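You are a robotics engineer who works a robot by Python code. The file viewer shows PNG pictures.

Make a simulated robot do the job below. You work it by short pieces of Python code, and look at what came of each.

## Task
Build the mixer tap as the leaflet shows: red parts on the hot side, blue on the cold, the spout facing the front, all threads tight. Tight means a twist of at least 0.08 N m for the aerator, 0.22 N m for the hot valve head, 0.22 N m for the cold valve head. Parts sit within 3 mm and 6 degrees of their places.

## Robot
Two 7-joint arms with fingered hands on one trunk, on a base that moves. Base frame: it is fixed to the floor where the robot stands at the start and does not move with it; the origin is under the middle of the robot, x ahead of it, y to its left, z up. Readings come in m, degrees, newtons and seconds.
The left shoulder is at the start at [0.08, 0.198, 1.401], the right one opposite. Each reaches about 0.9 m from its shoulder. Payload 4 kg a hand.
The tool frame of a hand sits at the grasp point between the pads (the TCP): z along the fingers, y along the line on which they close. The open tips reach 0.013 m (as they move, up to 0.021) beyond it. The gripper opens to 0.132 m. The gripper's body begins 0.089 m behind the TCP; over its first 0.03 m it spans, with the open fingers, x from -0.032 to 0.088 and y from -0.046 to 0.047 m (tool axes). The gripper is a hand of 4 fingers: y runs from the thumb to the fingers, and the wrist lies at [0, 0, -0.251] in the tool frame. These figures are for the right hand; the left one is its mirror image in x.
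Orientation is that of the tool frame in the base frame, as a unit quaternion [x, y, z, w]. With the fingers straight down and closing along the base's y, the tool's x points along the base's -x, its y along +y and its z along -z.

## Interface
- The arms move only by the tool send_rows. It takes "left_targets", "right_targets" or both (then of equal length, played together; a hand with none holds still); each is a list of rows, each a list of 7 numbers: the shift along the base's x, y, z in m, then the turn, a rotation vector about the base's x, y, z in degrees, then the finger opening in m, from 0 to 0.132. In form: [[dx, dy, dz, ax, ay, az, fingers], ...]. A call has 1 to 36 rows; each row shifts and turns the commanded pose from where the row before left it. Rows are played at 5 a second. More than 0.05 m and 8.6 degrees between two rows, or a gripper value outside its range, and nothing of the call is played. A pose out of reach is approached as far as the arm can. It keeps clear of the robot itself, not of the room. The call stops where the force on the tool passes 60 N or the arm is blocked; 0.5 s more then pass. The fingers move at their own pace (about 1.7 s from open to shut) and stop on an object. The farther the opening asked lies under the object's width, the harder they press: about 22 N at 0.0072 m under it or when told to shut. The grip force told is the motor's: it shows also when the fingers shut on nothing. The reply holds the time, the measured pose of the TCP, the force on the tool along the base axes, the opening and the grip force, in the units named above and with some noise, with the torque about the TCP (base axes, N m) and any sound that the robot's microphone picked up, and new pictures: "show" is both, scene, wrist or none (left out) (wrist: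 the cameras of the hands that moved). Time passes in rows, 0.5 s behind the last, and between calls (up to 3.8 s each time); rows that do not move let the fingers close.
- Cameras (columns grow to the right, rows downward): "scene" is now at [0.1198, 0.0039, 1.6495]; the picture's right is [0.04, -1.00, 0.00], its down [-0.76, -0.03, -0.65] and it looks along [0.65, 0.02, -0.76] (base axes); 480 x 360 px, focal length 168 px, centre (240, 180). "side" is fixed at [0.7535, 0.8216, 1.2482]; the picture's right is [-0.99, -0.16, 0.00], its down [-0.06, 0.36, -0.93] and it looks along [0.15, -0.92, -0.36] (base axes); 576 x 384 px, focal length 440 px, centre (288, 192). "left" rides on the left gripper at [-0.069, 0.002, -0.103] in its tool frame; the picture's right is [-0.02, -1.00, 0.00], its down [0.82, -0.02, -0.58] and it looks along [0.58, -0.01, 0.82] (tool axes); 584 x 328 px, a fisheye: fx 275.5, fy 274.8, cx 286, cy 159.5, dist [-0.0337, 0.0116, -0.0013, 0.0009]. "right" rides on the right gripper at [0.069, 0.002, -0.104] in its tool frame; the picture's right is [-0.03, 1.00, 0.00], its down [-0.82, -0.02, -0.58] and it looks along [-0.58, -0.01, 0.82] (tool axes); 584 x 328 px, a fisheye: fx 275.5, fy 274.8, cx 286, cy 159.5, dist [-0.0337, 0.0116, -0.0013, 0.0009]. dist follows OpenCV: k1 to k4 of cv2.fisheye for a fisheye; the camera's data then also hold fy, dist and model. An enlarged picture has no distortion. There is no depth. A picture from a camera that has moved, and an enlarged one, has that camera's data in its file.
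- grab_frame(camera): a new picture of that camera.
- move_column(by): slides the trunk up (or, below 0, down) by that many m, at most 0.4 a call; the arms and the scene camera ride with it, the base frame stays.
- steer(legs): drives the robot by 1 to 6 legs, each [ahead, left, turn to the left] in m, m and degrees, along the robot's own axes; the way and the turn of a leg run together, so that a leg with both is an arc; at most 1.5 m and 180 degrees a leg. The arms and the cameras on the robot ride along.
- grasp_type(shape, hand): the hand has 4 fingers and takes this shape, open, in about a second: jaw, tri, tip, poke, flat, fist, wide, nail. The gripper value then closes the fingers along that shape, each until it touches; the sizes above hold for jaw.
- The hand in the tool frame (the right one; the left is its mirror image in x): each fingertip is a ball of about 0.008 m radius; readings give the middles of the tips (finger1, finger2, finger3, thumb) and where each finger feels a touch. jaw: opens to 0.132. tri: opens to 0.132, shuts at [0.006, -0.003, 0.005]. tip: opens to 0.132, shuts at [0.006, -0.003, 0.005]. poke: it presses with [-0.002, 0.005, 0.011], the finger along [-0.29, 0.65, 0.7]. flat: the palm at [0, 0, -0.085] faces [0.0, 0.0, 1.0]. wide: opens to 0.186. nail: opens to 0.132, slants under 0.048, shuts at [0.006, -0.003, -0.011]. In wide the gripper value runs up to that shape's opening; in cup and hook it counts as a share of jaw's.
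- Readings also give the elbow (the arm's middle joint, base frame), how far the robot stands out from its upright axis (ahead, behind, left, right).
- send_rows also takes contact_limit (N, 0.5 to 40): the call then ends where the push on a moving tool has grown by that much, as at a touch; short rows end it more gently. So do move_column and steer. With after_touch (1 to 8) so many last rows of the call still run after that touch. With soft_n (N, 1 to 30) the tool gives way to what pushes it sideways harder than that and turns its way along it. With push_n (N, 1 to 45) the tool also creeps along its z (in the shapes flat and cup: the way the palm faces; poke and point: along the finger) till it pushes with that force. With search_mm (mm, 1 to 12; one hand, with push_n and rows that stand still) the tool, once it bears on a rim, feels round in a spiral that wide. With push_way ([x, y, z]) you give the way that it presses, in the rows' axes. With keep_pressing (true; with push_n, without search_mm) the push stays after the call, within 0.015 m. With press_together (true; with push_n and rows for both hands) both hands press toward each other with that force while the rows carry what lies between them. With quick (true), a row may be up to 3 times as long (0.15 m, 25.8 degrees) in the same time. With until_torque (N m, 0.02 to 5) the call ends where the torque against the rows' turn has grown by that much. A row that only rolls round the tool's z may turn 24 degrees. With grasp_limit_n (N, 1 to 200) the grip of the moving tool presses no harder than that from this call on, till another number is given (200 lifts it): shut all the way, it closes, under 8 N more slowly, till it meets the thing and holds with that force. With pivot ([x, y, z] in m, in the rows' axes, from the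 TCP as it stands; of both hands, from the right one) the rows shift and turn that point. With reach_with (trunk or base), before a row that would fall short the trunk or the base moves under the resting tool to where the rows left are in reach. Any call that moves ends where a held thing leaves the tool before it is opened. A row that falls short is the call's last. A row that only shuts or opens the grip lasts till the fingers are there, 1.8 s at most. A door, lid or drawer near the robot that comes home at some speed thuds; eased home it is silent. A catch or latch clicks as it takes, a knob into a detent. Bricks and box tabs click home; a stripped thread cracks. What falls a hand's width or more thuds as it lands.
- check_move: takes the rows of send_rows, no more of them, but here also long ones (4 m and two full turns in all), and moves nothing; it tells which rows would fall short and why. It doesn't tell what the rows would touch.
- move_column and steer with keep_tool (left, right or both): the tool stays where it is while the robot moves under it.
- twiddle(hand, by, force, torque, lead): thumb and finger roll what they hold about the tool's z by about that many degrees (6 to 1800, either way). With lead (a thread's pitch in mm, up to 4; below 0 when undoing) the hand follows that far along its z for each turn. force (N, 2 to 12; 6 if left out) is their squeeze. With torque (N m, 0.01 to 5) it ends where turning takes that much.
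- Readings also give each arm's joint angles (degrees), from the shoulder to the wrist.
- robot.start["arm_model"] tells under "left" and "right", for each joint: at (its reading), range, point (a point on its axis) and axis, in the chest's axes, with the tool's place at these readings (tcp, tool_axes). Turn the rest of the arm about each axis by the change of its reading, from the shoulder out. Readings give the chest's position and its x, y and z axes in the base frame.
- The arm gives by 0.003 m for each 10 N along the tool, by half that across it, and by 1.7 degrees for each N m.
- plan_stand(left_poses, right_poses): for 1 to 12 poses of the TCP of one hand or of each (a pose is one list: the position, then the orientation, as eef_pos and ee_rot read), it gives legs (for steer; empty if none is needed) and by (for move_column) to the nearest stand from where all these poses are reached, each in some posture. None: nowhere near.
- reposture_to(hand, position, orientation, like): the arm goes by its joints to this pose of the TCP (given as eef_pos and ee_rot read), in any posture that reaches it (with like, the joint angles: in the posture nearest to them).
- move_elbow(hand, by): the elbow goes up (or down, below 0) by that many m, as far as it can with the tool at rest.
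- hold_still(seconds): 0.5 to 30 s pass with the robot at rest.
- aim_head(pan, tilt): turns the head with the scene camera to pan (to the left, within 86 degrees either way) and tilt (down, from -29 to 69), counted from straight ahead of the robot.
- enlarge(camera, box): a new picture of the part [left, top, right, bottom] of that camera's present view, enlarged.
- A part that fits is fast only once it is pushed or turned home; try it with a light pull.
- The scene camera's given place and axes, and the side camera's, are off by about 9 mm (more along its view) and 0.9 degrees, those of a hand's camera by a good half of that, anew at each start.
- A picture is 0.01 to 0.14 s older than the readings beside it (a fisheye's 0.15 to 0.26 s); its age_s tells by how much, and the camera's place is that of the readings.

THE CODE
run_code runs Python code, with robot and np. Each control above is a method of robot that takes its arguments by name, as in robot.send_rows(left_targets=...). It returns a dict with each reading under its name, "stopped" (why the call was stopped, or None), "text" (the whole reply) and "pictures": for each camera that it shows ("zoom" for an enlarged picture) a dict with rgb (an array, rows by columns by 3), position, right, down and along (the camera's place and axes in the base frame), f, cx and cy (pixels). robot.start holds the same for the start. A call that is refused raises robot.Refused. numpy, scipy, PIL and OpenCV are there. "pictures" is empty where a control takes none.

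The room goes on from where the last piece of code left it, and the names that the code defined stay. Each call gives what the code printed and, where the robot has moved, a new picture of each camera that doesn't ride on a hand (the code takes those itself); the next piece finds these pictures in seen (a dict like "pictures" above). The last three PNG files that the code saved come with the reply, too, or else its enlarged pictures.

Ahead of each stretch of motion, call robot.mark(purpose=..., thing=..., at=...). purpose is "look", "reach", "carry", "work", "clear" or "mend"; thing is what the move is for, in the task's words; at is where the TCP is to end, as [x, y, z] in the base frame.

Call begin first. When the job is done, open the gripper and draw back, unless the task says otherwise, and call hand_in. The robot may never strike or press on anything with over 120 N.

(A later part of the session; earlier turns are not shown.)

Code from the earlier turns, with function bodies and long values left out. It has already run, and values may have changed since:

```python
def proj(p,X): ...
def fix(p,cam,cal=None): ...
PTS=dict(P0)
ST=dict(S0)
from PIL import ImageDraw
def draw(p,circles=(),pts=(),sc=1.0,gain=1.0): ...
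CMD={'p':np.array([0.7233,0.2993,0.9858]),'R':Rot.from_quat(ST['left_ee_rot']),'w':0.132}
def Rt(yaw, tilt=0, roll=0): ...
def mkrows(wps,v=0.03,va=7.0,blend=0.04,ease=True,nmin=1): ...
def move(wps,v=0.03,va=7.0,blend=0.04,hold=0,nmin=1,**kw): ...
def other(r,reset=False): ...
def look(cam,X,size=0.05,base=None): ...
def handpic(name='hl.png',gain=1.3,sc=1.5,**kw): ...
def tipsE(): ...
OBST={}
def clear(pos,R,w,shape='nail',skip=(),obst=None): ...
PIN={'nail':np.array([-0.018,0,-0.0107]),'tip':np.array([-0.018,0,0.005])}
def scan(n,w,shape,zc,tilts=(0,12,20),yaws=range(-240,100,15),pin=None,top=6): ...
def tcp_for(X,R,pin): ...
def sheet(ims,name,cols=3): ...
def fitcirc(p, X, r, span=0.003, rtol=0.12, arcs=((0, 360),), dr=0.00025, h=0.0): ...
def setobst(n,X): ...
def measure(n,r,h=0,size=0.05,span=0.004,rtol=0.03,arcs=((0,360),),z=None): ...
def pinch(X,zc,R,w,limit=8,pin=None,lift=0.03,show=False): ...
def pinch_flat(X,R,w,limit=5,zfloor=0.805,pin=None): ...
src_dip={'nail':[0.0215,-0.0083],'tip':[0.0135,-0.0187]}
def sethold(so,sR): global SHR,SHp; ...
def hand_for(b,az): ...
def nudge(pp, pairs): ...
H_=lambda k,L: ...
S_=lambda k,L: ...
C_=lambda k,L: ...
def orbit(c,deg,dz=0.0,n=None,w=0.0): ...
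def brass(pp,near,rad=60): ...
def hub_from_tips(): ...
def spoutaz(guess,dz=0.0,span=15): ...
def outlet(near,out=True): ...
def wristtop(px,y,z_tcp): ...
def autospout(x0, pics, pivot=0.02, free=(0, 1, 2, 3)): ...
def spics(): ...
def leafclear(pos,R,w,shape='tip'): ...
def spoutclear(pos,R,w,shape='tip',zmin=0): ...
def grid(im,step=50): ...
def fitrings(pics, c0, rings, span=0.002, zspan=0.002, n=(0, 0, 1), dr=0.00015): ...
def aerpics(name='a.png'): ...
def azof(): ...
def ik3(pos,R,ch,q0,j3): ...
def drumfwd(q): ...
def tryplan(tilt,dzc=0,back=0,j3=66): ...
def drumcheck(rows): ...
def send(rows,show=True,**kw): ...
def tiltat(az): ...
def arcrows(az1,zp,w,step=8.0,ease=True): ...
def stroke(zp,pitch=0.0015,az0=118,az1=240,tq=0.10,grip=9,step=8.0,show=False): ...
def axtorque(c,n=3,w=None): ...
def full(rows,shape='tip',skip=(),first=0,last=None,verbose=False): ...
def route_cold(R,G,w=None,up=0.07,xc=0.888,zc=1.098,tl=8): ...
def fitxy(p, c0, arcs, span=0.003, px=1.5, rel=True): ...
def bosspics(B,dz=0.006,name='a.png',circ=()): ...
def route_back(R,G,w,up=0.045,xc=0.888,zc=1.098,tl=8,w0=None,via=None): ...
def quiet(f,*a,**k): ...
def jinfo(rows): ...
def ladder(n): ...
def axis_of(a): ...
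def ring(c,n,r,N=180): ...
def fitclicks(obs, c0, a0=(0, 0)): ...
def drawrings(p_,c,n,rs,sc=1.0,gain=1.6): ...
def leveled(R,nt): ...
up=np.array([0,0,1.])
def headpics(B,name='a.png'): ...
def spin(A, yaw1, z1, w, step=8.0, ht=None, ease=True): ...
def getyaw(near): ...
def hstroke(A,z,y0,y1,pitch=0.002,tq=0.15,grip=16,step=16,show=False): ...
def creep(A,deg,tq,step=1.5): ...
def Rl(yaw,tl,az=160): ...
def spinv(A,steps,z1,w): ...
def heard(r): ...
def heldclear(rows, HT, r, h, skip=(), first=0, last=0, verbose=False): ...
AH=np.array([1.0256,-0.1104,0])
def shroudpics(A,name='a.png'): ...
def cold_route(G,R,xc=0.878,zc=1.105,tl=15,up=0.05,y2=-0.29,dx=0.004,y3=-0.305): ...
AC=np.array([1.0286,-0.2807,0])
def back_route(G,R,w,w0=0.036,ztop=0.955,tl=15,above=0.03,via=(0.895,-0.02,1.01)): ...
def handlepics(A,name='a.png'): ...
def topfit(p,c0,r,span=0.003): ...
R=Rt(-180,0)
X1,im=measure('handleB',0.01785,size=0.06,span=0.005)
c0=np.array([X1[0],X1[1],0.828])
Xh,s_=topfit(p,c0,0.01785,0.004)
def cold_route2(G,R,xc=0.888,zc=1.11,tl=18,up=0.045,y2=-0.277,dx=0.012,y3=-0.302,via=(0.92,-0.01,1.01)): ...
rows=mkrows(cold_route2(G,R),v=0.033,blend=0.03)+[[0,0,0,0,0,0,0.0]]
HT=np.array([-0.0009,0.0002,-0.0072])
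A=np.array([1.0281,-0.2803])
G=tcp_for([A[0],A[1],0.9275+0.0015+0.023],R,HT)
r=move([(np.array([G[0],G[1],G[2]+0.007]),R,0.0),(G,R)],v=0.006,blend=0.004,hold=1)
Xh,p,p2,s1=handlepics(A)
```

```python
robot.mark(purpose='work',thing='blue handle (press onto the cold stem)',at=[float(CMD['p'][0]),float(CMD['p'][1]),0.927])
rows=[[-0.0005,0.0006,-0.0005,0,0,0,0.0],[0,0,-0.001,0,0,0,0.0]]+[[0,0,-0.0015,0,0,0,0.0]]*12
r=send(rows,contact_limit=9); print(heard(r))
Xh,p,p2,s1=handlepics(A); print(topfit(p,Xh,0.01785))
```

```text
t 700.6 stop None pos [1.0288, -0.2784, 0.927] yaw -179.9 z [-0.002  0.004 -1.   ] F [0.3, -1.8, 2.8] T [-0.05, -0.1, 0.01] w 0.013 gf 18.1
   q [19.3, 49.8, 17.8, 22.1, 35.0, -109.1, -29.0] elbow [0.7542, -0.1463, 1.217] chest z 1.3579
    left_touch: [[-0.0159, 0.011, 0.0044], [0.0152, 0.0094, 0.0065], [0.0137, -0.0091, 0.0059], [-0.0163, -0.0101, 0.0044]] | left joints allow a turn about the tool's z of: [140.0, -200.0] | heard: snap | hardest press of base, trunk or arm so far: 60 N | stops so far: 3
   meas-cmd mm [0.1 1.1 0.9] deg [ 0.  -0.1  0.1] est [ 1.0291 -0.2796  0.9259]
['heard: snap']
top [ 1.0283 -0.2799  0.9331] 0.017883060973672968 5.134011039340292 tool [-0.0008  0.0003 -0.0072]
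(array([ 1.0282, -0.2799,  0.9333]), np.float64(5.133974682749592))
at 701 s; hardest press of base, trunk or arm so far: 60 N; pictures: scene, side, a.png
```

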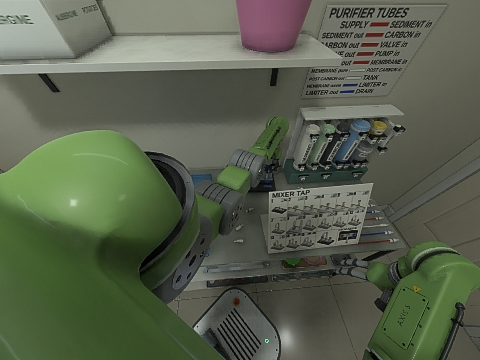

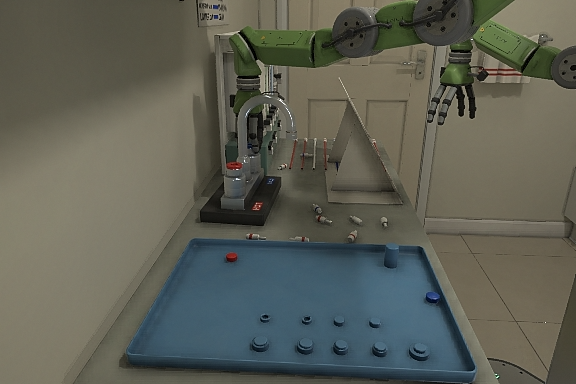

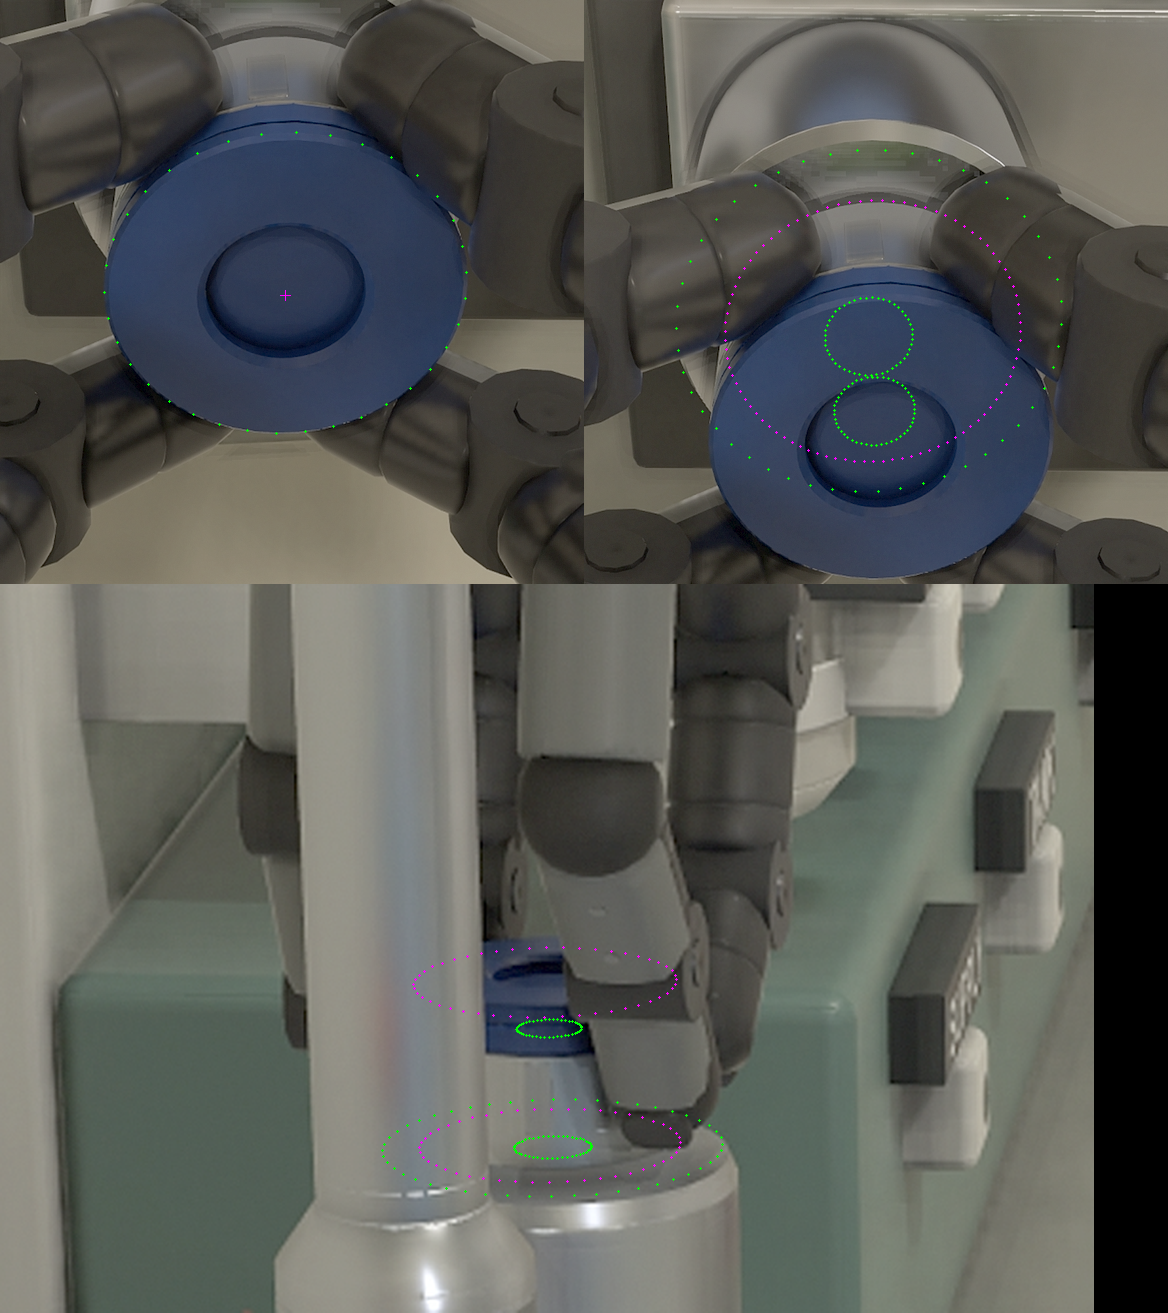

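```python
r=send([[0,-0.0001,-0.001,0,0,0,0.0]]*6,contact_limit=8); print(heard(r))
s1=look('side',np.array([A[0],A[1],0.9377]),0.10)
r=send([[0,0,0.001,0,0,0,0.0]]*(5 if r['stopped'] else 10),contact_limit=20 if not r['stopped'] else 9); print(heard(r))
s2=look('side',np.array([A[0],A[1],0.9377]),0.10)
c0=CMD['p']+CMD['R'].apply(HT); p=look('left',c0,0.055); print(topfit(p,c0,0.01785))
sheet([grid(draw(s,[],[],1.5,1.5)) for s in (s1,s2)],'a.png',2)
```

```text
t 702.2 stop stopped in row 6 (left hand): the force on the tool changed by as much as was asked; the commanded pose now lies on the row's line, as far along as the tool got pos [1.0289, -0.2787, 0.9266] yaw 180.0 z [ 0.004  0.002 -1.   ] F [1.6, -1.6, 1.0] T [-0.04, -0.05, 0.0] w 0.013 gf 18.3
   q [19.2, 48.8, 18.6, 22.6, 34.9, -109.2, -28.9] elbow [0.7515, -0.1468, 1.2155] chest z 1.3578
    left_touch: [[-0.0163, 0.0109, 0.0043], [0.0151, 0.0086, 0.0058], [0.0137, -0.0075, 0.006], [-0.0161, -0.0095, 0.0047]] | left joints allow a turn about the tool's z of: [140.0, -200.0] | hardest press of base, trunk or arm so far: 60 N | stops so far: 3 | stopped in row 6 (left hand): the force on the tool changed by as much as was asked; the commanded pose now lies on the row's line, as far along as the tool got
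   meas-cmd mm [0.3 0.6 6.5] deg [-0.1 -0.3 -0.1] est [ 1.0294 -0.2795  0.9264]
[]
t 703.7 stop None pos [1.029, -0.2786, 0.9268] yaw -179.9 z [-0.006  0.004 -1.   ] F [4.1, -3.2, -6.6] T [-0.04, -0.14, 0.0] w 0.0128 gf 18.9
   q [19.3, 48.6, 19.4, 22.4, 35.5, -110.1, -28.5] elbow [0.754, -0.1459, 1.2155] chest z 1.3564
    left_touch: [[-0.016, 0.0109, 0.0047], [0.0135, 0.0089, 0.007], [0.0139, -0.0083, 0.0069], [-0.0158, -0.0093, 0.0043]] | left joints allow a turn about the tool's z of: [140.0, -200.0] | hardest press of base, trunk or arm so far: 60 N | stops so far: 3
   meas-cmd mm [ 0.2  0.5 -4.7] deg [0.1 0.5 0.1] est [ 1.0296 -0.2791  0.9267]
[]
(array([ 1.0284, -0.2795,  0.9343]), np.float64(4.912216401743152))
at 704 s; hardest press of base, trunk or arm so far: 60 N; pictures: scene, side, a.png
```

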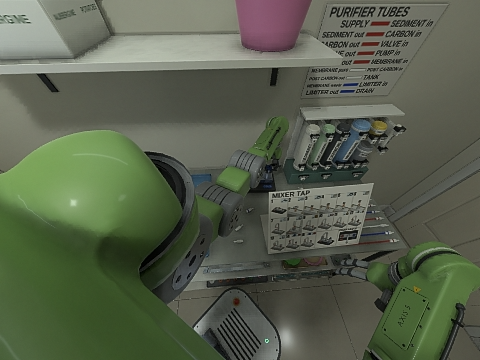

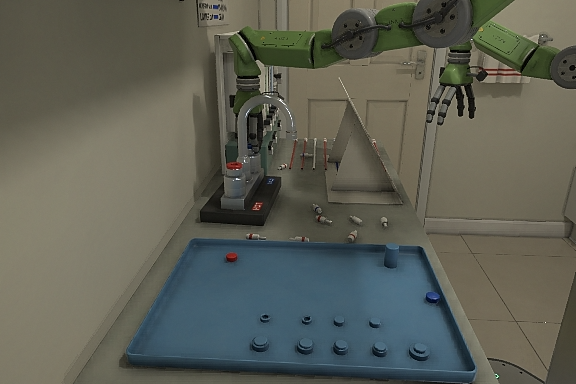

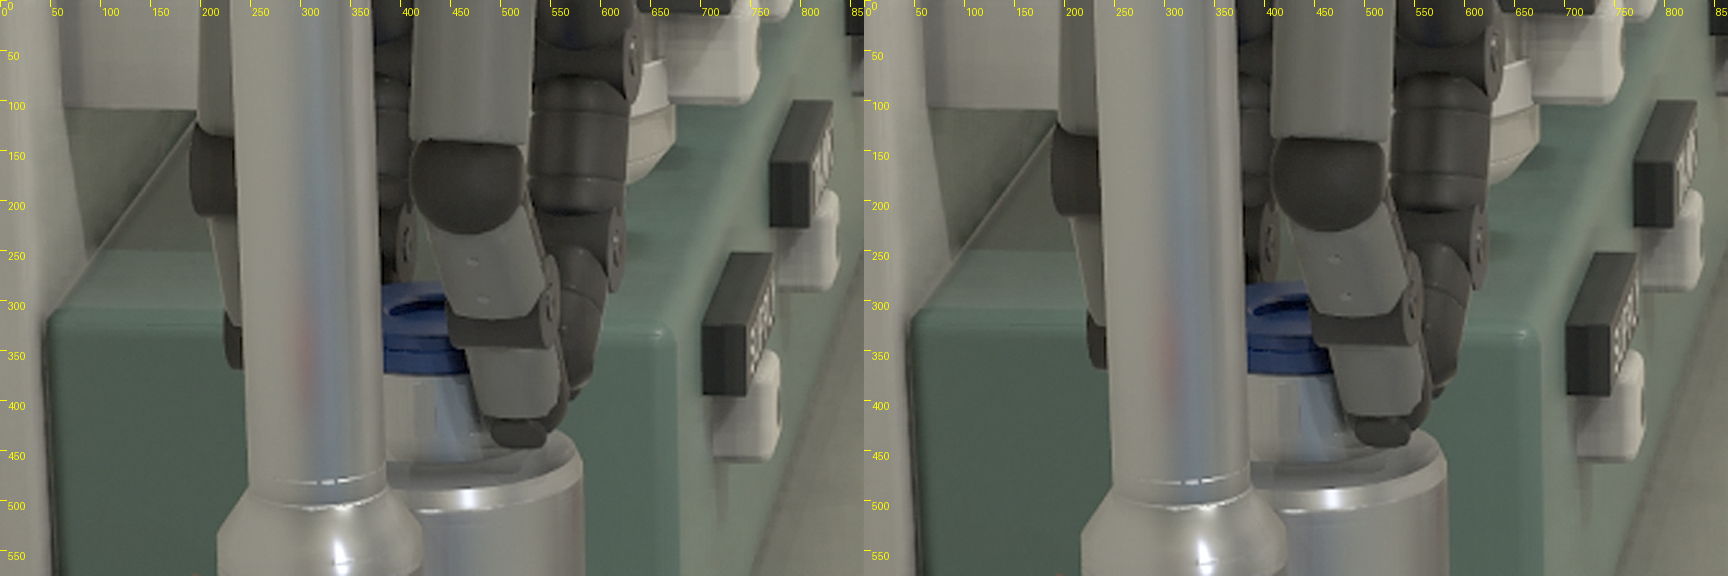

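```python
print(PTS['capR'],PTS['capB'])
ims=[]
for n in ('capR','capB'):
    X=PTS[n].copy(); s=look('side',np.array([X[0],X[1],0.811]),0.04)
    ims.append(grid(draw(s,[],[],1.6,1.6)))
    ims.append(grid(drawrings(s,np.array([X[0],X[1],0.805]),up,[(0.011,0.011),(0.011,0.003),(0.0075,0)],1.6)))
    q=fix(s,s['cam']); d=X-q['position']; print(n,'elev',np.degrees(np.arctan2(-d[2],np.hypot(d[0],d[1]))),'mm/px',np.linalg.norm(d)/q['f']/1.6*1000)
sheet(ims,'a.png',2)
```

```text
[0.9794 0.0928 0.8167] [0.6131 0.1673 0.8163]
capR elev 29.520922040896053 mm/px 0.07715228343464706
capB elev 32.930344832012445 mm/px 0.07000063920208531
at 704 s; hardest press of base, trunk or arm so far: 60 N; pictures: a.png
```

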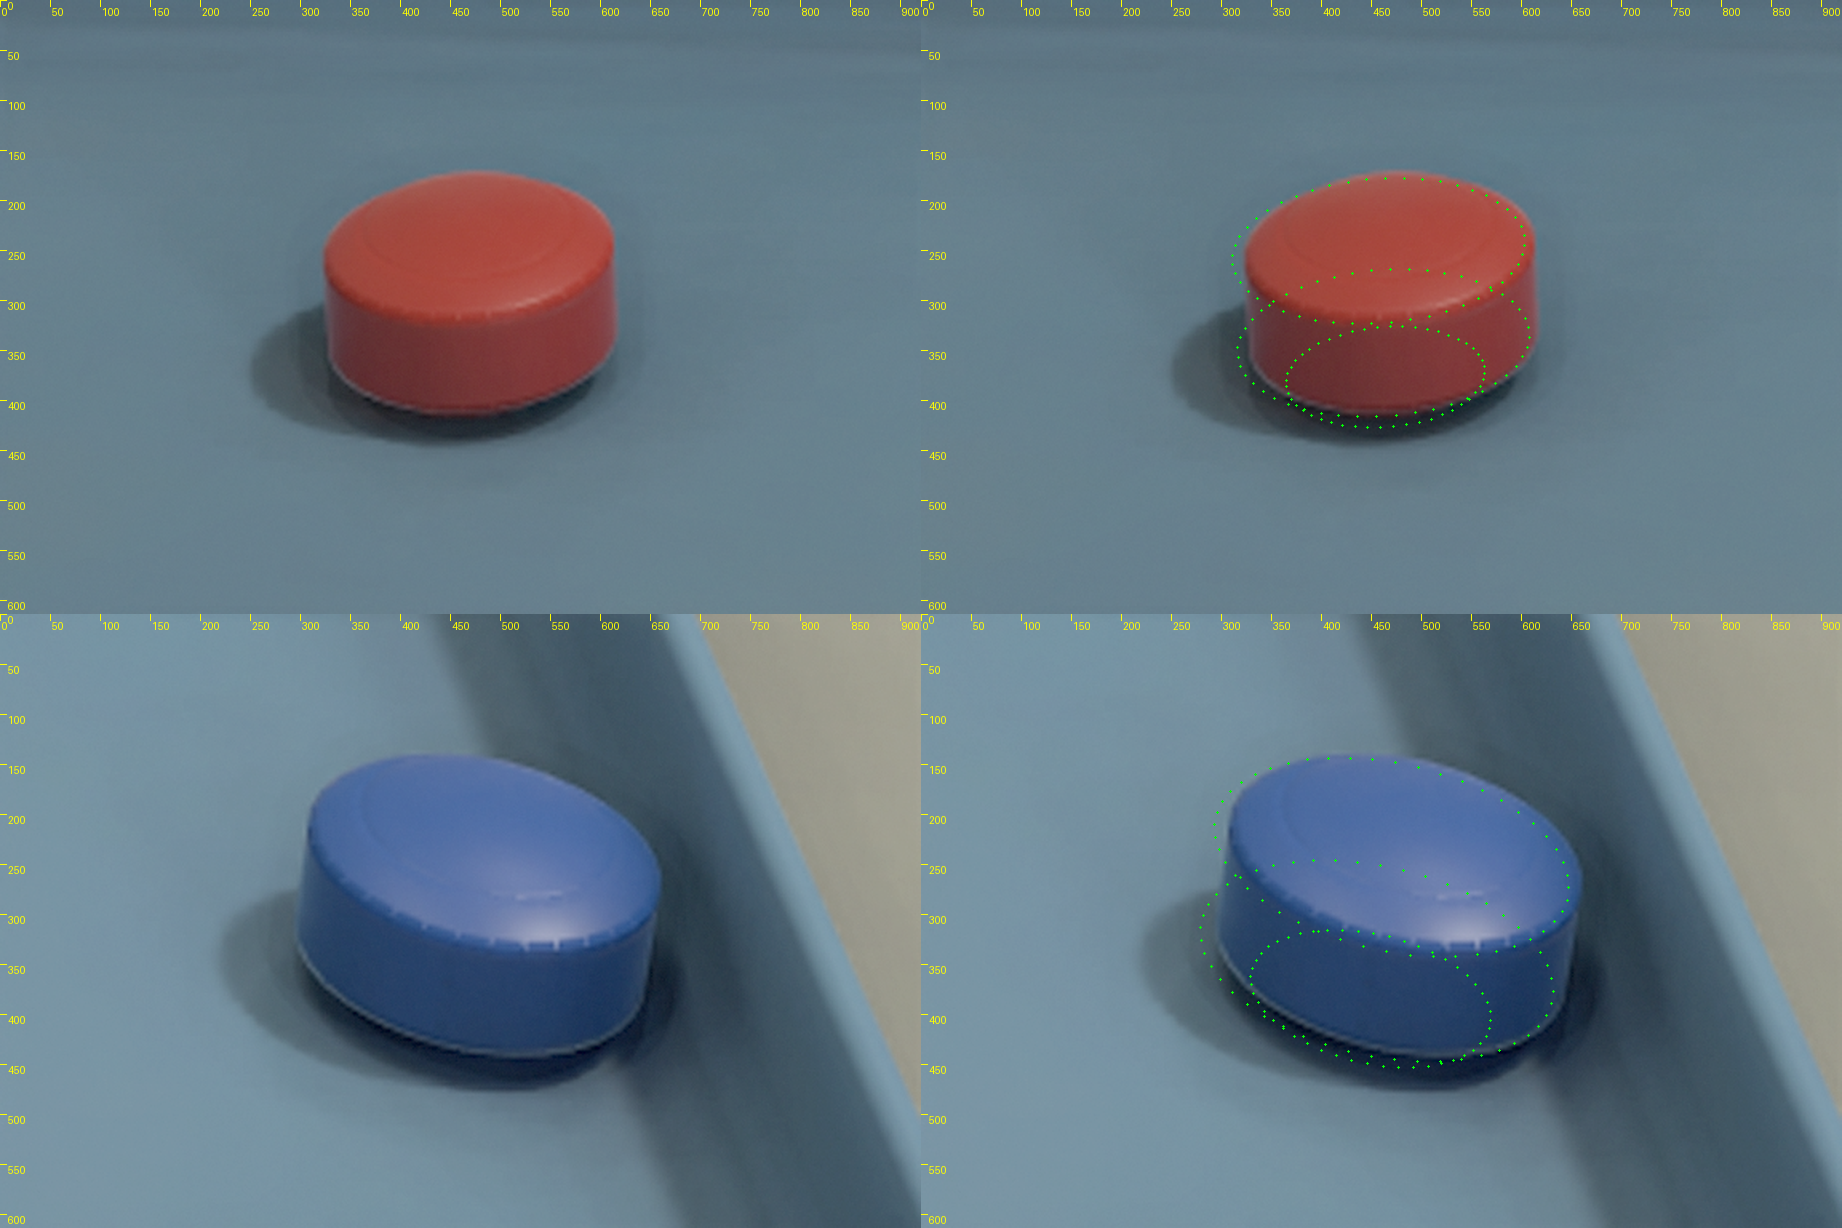

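```python
OBST['tap_cold']=[(AC[0],AC[1],0.0245,0.9097),(AC[0],AC[1],0.018,0.934)]
W_=np.array(OBST['wall']); k=np.argsort(np.hypot(W_[:,0]-0.613,W_[:,1]-0.167))[:6]; print(np.round(W_[k],4))
print(src_dip)
for n in ('capR','capB'):
    scan(n,0.032,'nail',0.8138,tilts=(0,5,10),yaws=range(-240,60,15))
PTS['tap_hot']=np.array([AH[0],AH[1],0.934]); PTS['tap_cold']=np.array([AC[0],AC[1],0.934])
for n in ('tap_hot','tap_cold'):
    scan(n,0.032,'nail',0.943,tilts=(0,5,10),yaws=range(-240,-110,15))
s=look('side',np.array([PTS['capR'][0],PTS['capR'][1],0.811]),0.04); s2=look('side',np.array([PTS['capB'][0],PTS['capB'][1],0.811]),0.04)
sheet([draw(s,[],[],1.5,3.5),draw(s2,[],[],1.5,3.5)],'a.png',2)
```

```text
[[0.5991 0.1666 0.002  0.818 ]
 [0.5992 0.1638 0.002  0.818 ]
 [0.5989 0.1694 0.002  0.818 ]
 [0.5994 0.1611 0.002  0.818 ]
 [0.5987 0.1721 0.002  0.818 ]
 [0.5996 0.1583 0.002  0.818 ]]
{'nail': [0.0215, -0.0083], 'tip': [0.0115, -0.0205]}
capR tilt 0 -240:-6 -225:-7 -210:-7 -195:-6 -180:-3 -165:-0 -150:2 -135:7 -120:15 -105:26 -90:37 -75:33 -60:22 -45:13 -30:5 -15:1 0:-1 15:-4 30:-6 45:-7
capR tilt 5 -240:-3 -225:-5 -210:-4 -195:-2 -180:-0 -165:-1 -150:2 -135:7 -120:15 -105:25 -90:36 -75:32 -60:21 -45:12 -30:5 -15:1 0:-1 15:-1 30:-3 45:-4
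capR tilt 10 -240:-1 -225:-2 -210:-1 -195:1 -180:-0 -165:-1 -150:1 -135:6 -120:14 -105:24 -90:35 -75:31 -60:20 -45:11 -30:4 -15:0 0:-1 15:-0 30:0 45:-1
capB tilt 0 -240:-8 -225:-6 -210:-9 -195:-8 -180:-1 -165:-5 -150:-8 -135:-8 -120:-7 -105:-7 -90:-2 -75:-0 -60:-2 -45:-6 -30:-9 -15:-8 0:-1 15:-5 30:-8 45:-8
capB tilt 5 -240:-7 -225:-6 -210:-9 -195:-8 -180:-1 -165:-5 -150:-8 -135:-8 -120:-4 -105:-7 -90:-2 -75:-0 -60:-2 -45:-6 -30:-9 -15:-8 0:0 15:-4 30:-8 45:-8
capB tilt 10 -240:-4 -225:-6 -210:-9 -195:-9 -180:-2 -165:-6 -150:-8 -135:-8 -120:-4 -105:-6 -90:-2 -75:-0 -60:-2 -45:-6 -30:-9 -15:-8 0:1 15:-4 30:-8 45:-8
tap_hot tilt 0 -240:9 -225:1 -210:-5 -195:6 -180:6 -165:10 -150:22 -135:12 -120:5
tap_hot tilt 5 -240:14 -225:4 -210:-3 -195:4 -180:6 -165:8 -150:18 -135:6 -120:-2
tap_hot tilt 10 -240:18 -225:7 -210:-2 -195:4 -180:7 -165:6 -150:14 -135:1 -120:-10
tap_cold tilt 0 -240:5 -225:12 -210:22 -195:12 -180:7 -165:8 -150:-3 -135:-1 -120:9
tap_cold tilt 5 -240:-2 -225:5 -210:17 -195:9 -180:7 -165:6 -150:-3 -135:2 -120:14
tap_cold tilt 10 -240:-10 -225:0 -210:13 -195:7 -180:7 -165:5 -150:-1 -135:6 -120:16
at 704 s; hardest press of base, trunk or arm so far: 60 N; pictures: a.png
```

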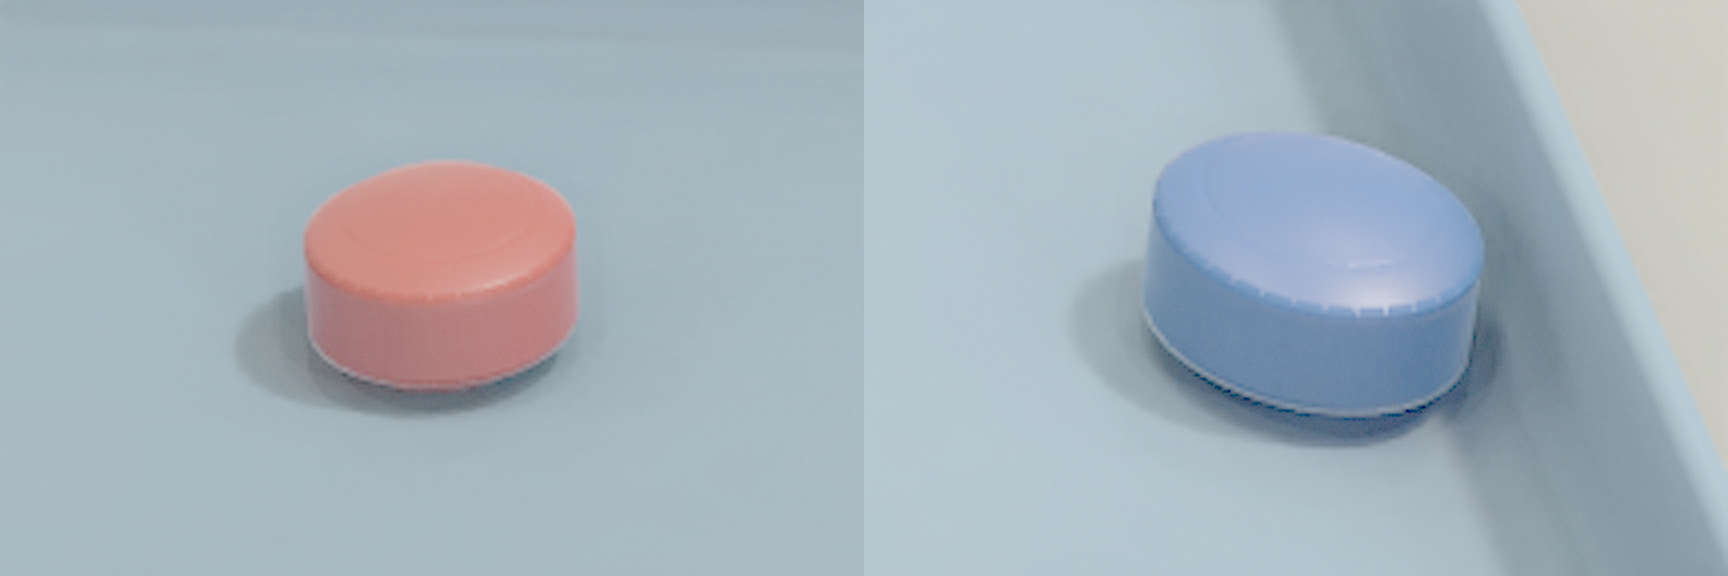

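```python
robot.mark(purpose='clear',thing='blue handle',at=[float(AC[0]),float(AC[1]),0.97])
r=send([[0,0,0,0,0,0,0.034]],show=False); print(ST['left_force'],ST['left_gripper_width'],CMD['p'],ST['left_eef_pos'],heard(r))
CMD['p']=CMD['p']+[0,0,0.0]; p0=CMD['p']
Rc=Rt(-112,5); X=PTS['capR']; G=tcp_for([X[0],X[1],0.8138],Rc,PIN['nail']); print(G)
MID=np.array([0.945,0.05,0.93])
wps=[(np.array([p0[0]-0.002,p0[1],0.972]),CMD['R'],0.034),(np.array([0.985,-0.30,1.04]),Rt(-178,10)),(np.array([0.899,-0.275,1.099]),Rt(-178,15)),(np.array([0.89,-0.11,1.099]),Rt(-176,15)),(np.array([0.91,-0.02,1.01]),Rl(-150,9)),(MID,Rt(-125,5))]
rows=mkrows(wps,v=0.036,va=8,blend=0.025); T=full(rows,skip=('body',),verbose=True); jinfo(rows)
print(clear(MID,Rt(-125,5),0.132,'nail')[:3])
```

```text
[0.6, -1.1, 0.8] 0.0331 [ 1.0291 -0.2793  0.9266] [1.0284, -0.2788, 0.9266] []
[0.9864 0.1103 0.8047]
0 [ 1.029 -0.279  0.941] [  4  16 163  70  95 173 226 234 379 623] [  19   48   22   22   37 -112  -27] tap_cold
1 [ 1.024 -0.281  0.969] [ 24  18 159  90 104 144 221 228 374 612] [  19   45   29   23   40 -119  -24] tap_cold
2 [ 1.01  -0.288  0.999] [ 54  23 141 113  97 114 198 203 348 579] [  17   34   43   28   42 -125  -17] tap_cold
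3 [ 0.992 -0.296  1.028] [ 83  30 123 138  95  87 177 181 322 546] [  14   25   53   33   43 -130  -12] tap_cold
4 [ 0.968 -0.295  1.051] [110  37 111 162 100  65 155 160 298 512] [  12   17   63   37   44 -136   -7] tap_cold
5 [ 0.941 -0.287  1.07 ] [138  39 103 186 112  50 130 138 273 477] [  11    8   73   40   47 -141   -2] tap_cold
6 [ 0.913 -0.278  1.089] [166  43 105 212 130  50 106 118 248 443] [   9   -1   82   43   49 -146    2] tap_cold
7 [ 0.899 -0.256  1.099] [181  35  97 226 145  56  84 101 229 415] [  10   -8   88   46   51 -149    3] tap_cold
8 [ 0.896 -0.222  1.099] [185  25  98 230 156  58  67  86 216 394] [  14  -15   92   50   53 -151    1] tap_cold
9 [ 0.894 -0.187  1.099] [188  27 100 235 169  60  53  72 205 376] [  18  -20   94   54   55 -152   -1] tap_hot
10 [ 0.892 -0.152  1.099] [184  30 108 242 182  62  44  59 196 359] [  23  -24   95   59   58 -154   -3] tap_hot
11 [ 0.891 -0.118  1.096] [183  50 122 249 194  64  39  48 188 347] [  28  -28   95   63   60 -155   -6] tap_hot
12 [ 0.894 -0.091  1.08 ] [164  67 138 245 200  68  40  43 186 349] [  33  -29   93   64   61 -153   -6] tap_hot
13 [ 0.9   -0.066  1.056] [141  79 157 236 203  78  46  43 187 359] [  38  -28   90   64   60 -149   -6] tap_hot
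14 [ 0.905 -0.041  1.031] [124  89 167 230 208  92  54  46 190 373] [  43  -26   86   63   60 -146   -5] tap_hot
15 [ 0.912 -0.018  1.007] [115 108 182 227 214 110  62  52 196 390] [  47  -24   82   61   59 -142   -4] tap_hot
16 [0.922 0.003 0.983] [113 129 193 217 212 129  71  63 206 412] [  49  -20   77   58   54 -139   -2] tap_hot
17 [0.932 0.024 0.96 ] [107 139 210 208 212 150  80  76 219 436] [  50  -15   72   55   49 -135    0] tap_hot
18 [0.941 0.042 0.939] [104 143 228 203 213 169  89  89 231 458] [  51  -11   68   52   45 -132    3] tap_hot
19 [0.945 0.05  0.93 ] [ 98 146 237 201 213 179  93  95 238 469] [  52   -9   66   50   43 -130    4] wall
rows 20 | hand: obst 4 (tap_cold,0) spout 16 leaf 97 | arm: spout 70 leaf 95 shelf 50 | trunk: back 39 drum 43 elbow 186 | reach 623 | q [  52   -9   66   50   43 -130    4]
   jmin [   9  -29   22   22   37 -155  -27] jmax [  52   48   95   64   61 -112    4]
[(np.float64(0.06367369524076877), 'tap_hot'), (np.float64(0.09681821893188555), 'body'), (np.float64(0.11761014339294171), 'wall')]
at 706 s; hardest press of base, trunk or arm so far: 60 N; pictures: scene, side
```

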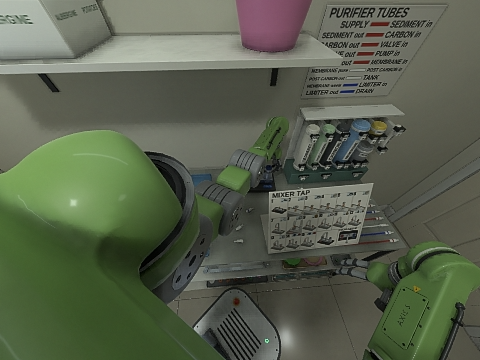

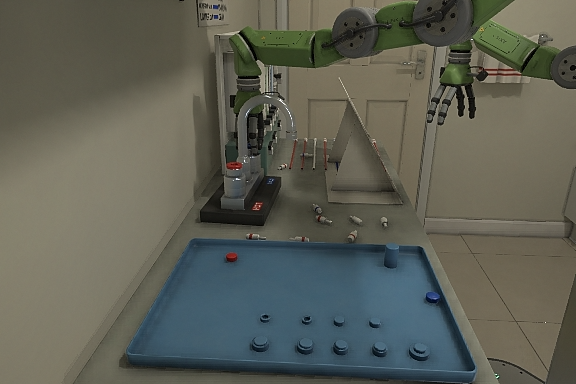

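```python
robot.mark(purpose='reach',thing='red index cap',at=[float(x) for x in G])
r=send(rows,show=False); getyaw(-125); print(r['stopped'],heard(r)); assert not r['stopped']
other(robot.grasp_type(shape='nail',hand='left')); CMD['w']=0.132
rows=mkrows([(G+[-0.008,-0.012,0.065],Rc,0.032),(G+[0,0,0.022],Rc,0.032)],v=0.02,blend=0.02)+[[0,0,0,0,0,0,0.032]]
T=full(rows,shape='nail',skip=('capR',)); print(len(rows))
r=send(rows); getyaw(-112)
X1,im=measure('capR',0.011,size=0.045,span=0.005,z=0.8155)
sheet([im,handpic(None)],'a.png',2); print(ST['left_fingertips'])
```

```text
None []
t 711.5 stop None pos [0.9426, 0.0511, 0.9341] yaw -125.3 z [ 0.049  0.07  -0.996] F [0.2, -1.0, 0.4] T [-0.04, -0.02, 0.0] w 0.1254 gf 0.0
   q [51.7, -7.7, 68.6, 44.9, 42.2, -128.2, 3.0] elbow [0.6287, 0.0005, 1.1361] chest z 1.353
    hardest press of base, trunk or arm so far: 60 N | stops so far: 3
   meas-cmd mm [ 0.1 -0.3 -0.1] est [0.9427 0.0512 0.9341]
rows 10 | hand: obst 30 (wall,8) spout 151 leaf 242 | arm: spout 199 leaf 214 shelf 186 | trunk: back 96 drum 101 elbow 247 | reach 572 | q [  58   13   41   34   28 -103   -2]
10
t 714.0 stop None pos [0.9882, 0.1108, 0.8283] yaw -111.9 z [ 0.036  0.079 -0.996] F [-0.3, 0.8, -0.6] T [-0.01, -0.01, -0.02] w 0.0288 gf 0.1
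   q [57.3, 13.7, 42.2, 31.2, 27.3, -101.2, -2.5] elbow [0.6808, 0.0229, 1.1312] chest z 1.3578
    left joints allow a turn about the tool's z of: [170.0, -180.0] | hardest press of base, trunk or arm so far: 60 N | stops so far: 3
   meas-cmd mm [2.1 0.3 1.2] deg [-0.1 -0.2  0.1] est [0.9874 0.1104 0.8272]
capR [0.9783 0.0943 0.8155] [-1.   1.6 -1.2] r 0.0111 s 6.1
[[-0.0181, 0.0205, -0.0115], [0.0186, 0.0208, -0.0104], [0.0175, -0.0215, -0.0111], [-0.0175, -0.0237, -0.0111]]
at 714 s; hardest press of base, trunk or arm so far: 60 N; pictures: scene, side, a.png
```

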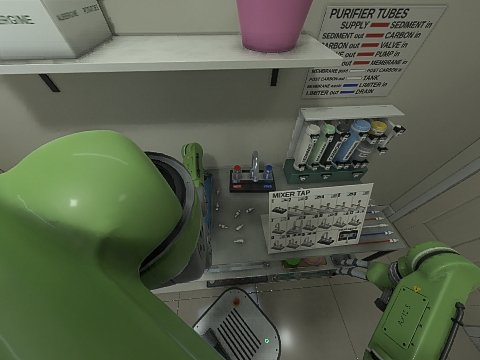

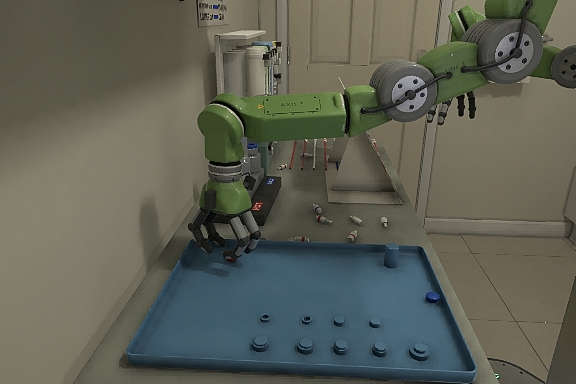

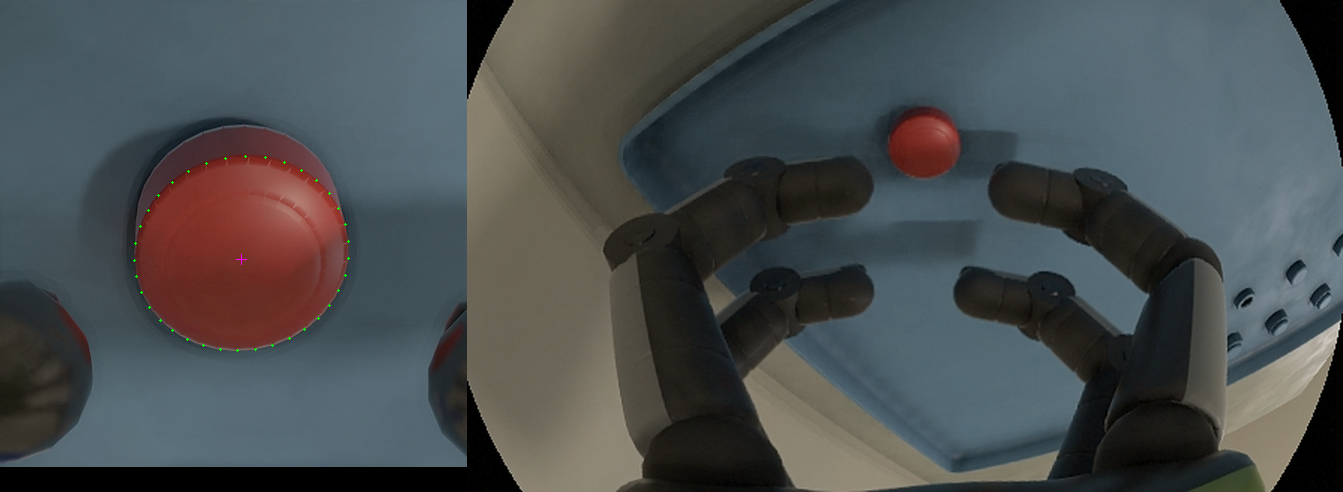

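```python
setobst('capR',X1)
ok=pinch_flat(X1,Rc,0.036,limit=5)
c0=np.array([X1[0],X1[1],0.8155]); p=look('left',c0,0.045); s1=look('side',c0+[0,0,-0.002],0.06)
Xh,r_,s_=fitcirc(p,c0,0.011,0.004,0.04,((0,360),),dr=0.00015,h=0); print(Xh,r_,s_,CMD['R'].inv().apply(Xh-CMD['p'])); print(tipsE())
sheet([draw(p,[(Xh,r_)],[Xh],1,1.5),draw(s1,[],[],1.6,1.6)],'a.png',2)
```

```text
t 716.5 stop stopped in row 5 (left hand): the force on the tool changed by as much as was asked; the commanded pose now lies on the row's line, as far along as the tool got pos [0.9864, 0.1107, 0.8036] yaw -111.8 z [ 0.035  0.079 -0.996] F [0.8, 0.4, 0.7] T [-0.02, 0.02, 0.0] w 0.0344 gf 0.0
   q [57.5, 16.2, 37.6, 29.6, 25.2, -96.5, -4.5] elbow [0.6853, 0.028, 1.1271] chest z 1.3578
    left_touch: [-, -, -, [-0.0224, -0.0206, -0.0022]] | left joints allow a turn about the tool's z of: [170.0, -180.0] | hardest press of base, trunk or arm so far: 60 N | stops so far: 3 | stopped in row 5 (left hand): the force on the tool changed by as much as was asked; the commanded pose now lies on the row's line, as far along as the tool got
   meas-cmd mm [ 1.6 -1.2  2.8] deg [-0.1 -0.1  0.2] est [0.987  0.1107 0.8035]
t 718.4 stop None pos [0.9871, 0.1109, 0.8028] yaw -111.9 z [ 0.034  0.078 -0.996] F [-1.6, -0.5, 3.4] T [-0.06, 0.04, -0.01] w 0.0103 gf 4.7
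   q [57.5, 16.3, 37.4, 29.5, 25.1, -96.2, -4.6] elbow [0.6853, 0.028, 1.1271] chest z 1.3578
    left_mean force: [-0.1, -0.23, 2.1] | left_touch: [[-0.0194, 0.0097, -0.0106], -, -, [-0.0195, -0.0123, -0.009]] | left joints allow a turn about the tool's z of: [170.0, -180.0] | hardest press of base, trunk or arm so far: 60 N | stops so far: 3
   meas-cmd mm [-0.1  0.  -1. ] deg [-0.  0. -0.] est [0.987  0.1107 0.8025]
[[-0.0182, 0.0159, -0.0112], [0.0182, 0.0059, -0.0115], [0.0181, -0.0055, -0.012], [-0.0176, -0.0171, -0.0107]]
[0.9784 0.0935 0.8155] 0.011114586692649458 5.895298540942722 [-0.018  -0.0015 -0.0146]
[[0.9946 0.0871 0.8122]
 [0.9988 0.1244 0.8156]
 [0.9882 0.1285 0.816 ]
 [0.9642 0.0999 0.8116]]
at 718 s; hardest press of base, trunk or arm so far: 60 N; pictures: scene, side, a.png
```

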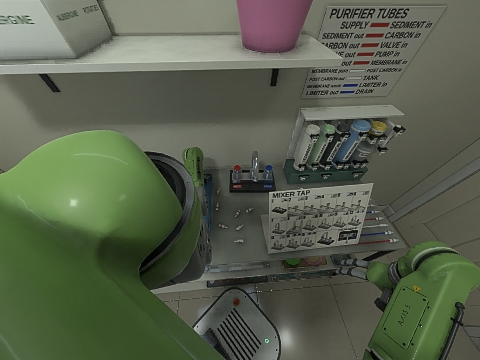

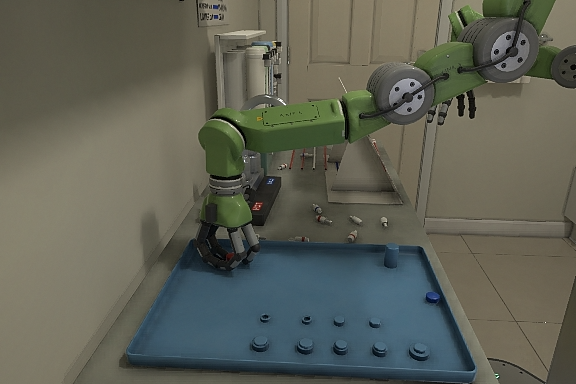

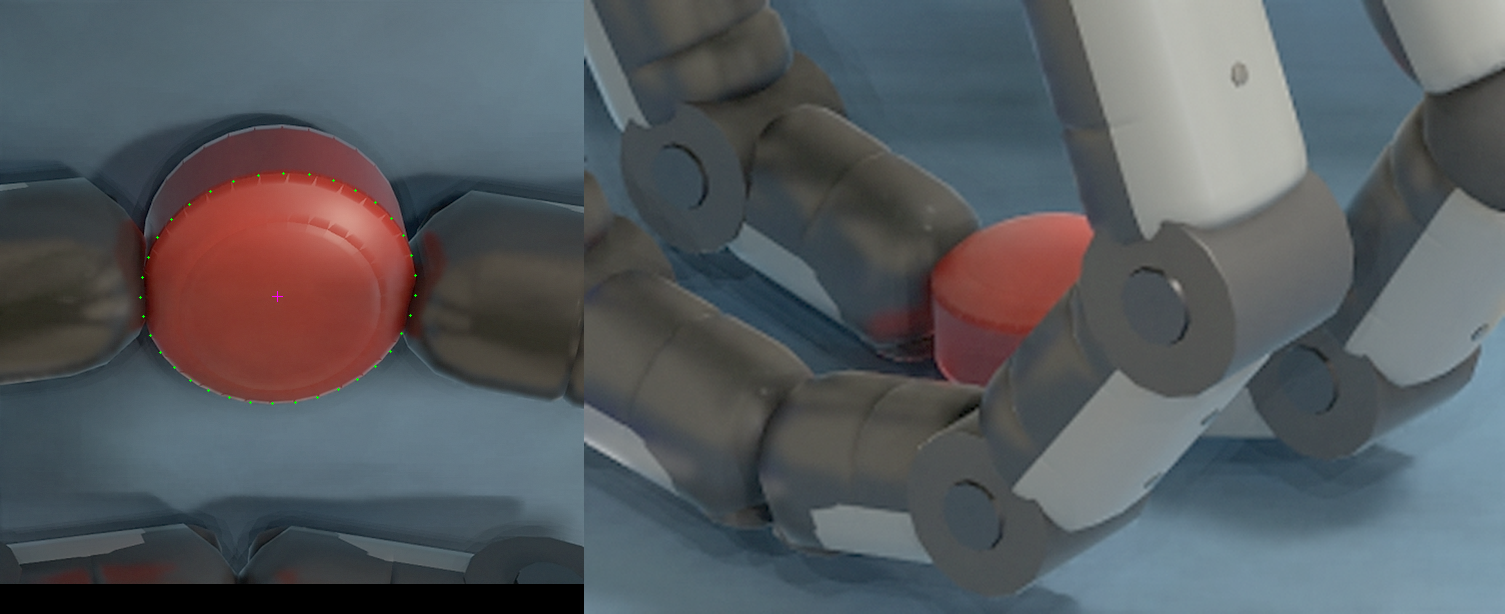

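```python
HT=CMD['R'].inv().apply(Xh-CMD['p']); Rp=Rt(-152,5); p0=CMD['p']
G=tcp_for([AH[0]+0.0002,AH[1]+0.0002,0.934+0.012+0.016],Rp,HT); print(G)
up_rows=[[0,0,0.008,0,0,0,0.0]]*2
rows=mkrows([(p0+[0,0,0.035],CMD['R'],0.0),(np.array([1.02,0.0,0.965]),Rt(-138,5)),(G+[0,0.012,0.016],Rp),(G,Rp)],v=0.024,blend=0.02)+[[0,0,0,0,0,0,0.0]]
T=full([r_[:6]+[0.02] for r_ in rows],shape='nail',skip=('capR',)); jinfo(rows); print(np.round(np.array(rows)[:4,:3],4))
assert T[:,:3].min()>8
robot.mark(purpose='carry',thing='red index cap',at=[float(G[0]),float(G[1]),float(G[2]-0.016)])
r=send(rows); getyaw(-152); print(heard(r)); OB_cR=OBST.pop('capR')
def cappics(A,name='a.png',zt=0.934):
    c0=CMD['p']+CMD['R'].apply(HT)
    p=look('left',c0,0.04); Xh,r_,s_=fitcirc(p,c0,0.0111,0.003,0.03,((0,360),),dr=0.00015,h=0); print('cap',Xh,r_,s_,'tool',CMD['R'].inv().apply(Xh-CMD['p']))
    B=np.array([A[0],A[1],zt]); p2=look('left',B+[-0.002,0,0.004],0.055)
    c,sc_,im2=fitxy(p2,B,[(0.01785,0,-65,65)],0.003); print('handle',c,sc_,'cap-handle mm',np.round((Xh-c)*1000,2))
    D=ImageDraw.Draw(im2); q=fix(p2,p2['cam'])
    for rr,cc,col in((0.0079,c,(0,255,255)),(0.011,Xh-[0,0,0.0085],(255,0,255))):
        for u,v in proj(q,ring(cc,up,rr,48)): D.ellipse([u-1,v-1,u+1,v+1],fill=col)
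    s1=look('side',B+[0,0,0.012],0.08); im3=drawrings(s1,c,up,[(0.01785,0),(0.0088,0)],1.9); q=fix(s1,s1['cam']); D=ImageDraw.Draw(im3)
    for hh in(0,0.0085):
        for u,v in proj(q,ring(Xh-up*hh,up,0.011,48))*1.9: D.ellipse([u-1,v-1,u+1,v+1],fill=(255,0,255))
    sheet([draw(p,[(Xh,r_)],[Xh],1,1.5),im2,im3],name,2); return Xh,c,p,p2,s1
Xh,c,p,p2,s1=cappics(AH)
```

```text
[ 1.0434 -0.1025  0.949 ]
rows 16 | hand: obst 16 (tap_hot,14) spout 18 leaf 204 | arm: spout 95 leaf 146 shelf 149 | trunk: back 127 drum 151 elbow 298 | reach 582 | q [  35   23   49   28   37 -118  -13]
   jmin [  35   11   39   28   26 -124  -13] jmax [ 57  23  59  33  40 -98  -2]
[[ 0.      0.      0.0095]
 [ 0.0006 -0.0021  0.0193]
 [ 0.003  -0.0099  0.0198]
 [ 0.0045 -0.0152  0.0176]]
t 722.1 stop None pos [1.0422, -0.1022, 0.9464] yaw -152.4 z [ 0.077  0.048 -0.996] F [0.2, -0.3, -0.2] T [-0.03, 0.01, 0.02] w 0.0088 gf 4.5
   q [34.9, 23.0, 49.3, 26.7, 35.6, -116.7, -13.7] elbow [0.7171, -0.0594, 1.1857] chest z 1.3567
    left_touch: [[-0.0183, 0.0105, -0.0105], -, -, [-0.0182, -0.0113, -0.0107]] | left joints allow a turn about the tool's z of: [160.0, -190.0] | hardest press of base, trunk or arm so far: 60 N | stops so far: 3
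   meas-cmd mm [-0.2  0.5 -2.7] deg [ 0.4 -0.  -0.3] est [ 1.0433 -0.1021  0.9472]
[]
cap [ 1.0255 -0.1106  0.9601] 0.010959300462898464 4.857599695290521 tool [-0.0184 -0.0009 -0.0146]
handle [ 1.0254 -0.112   0.934 ] 5.737184253213589 cap-handle mm [ 0.11  1.43 26.14]
at 722 s; hardest press of base, trunk or arm so far: 60 N; pictures: scene, side, a.png
```

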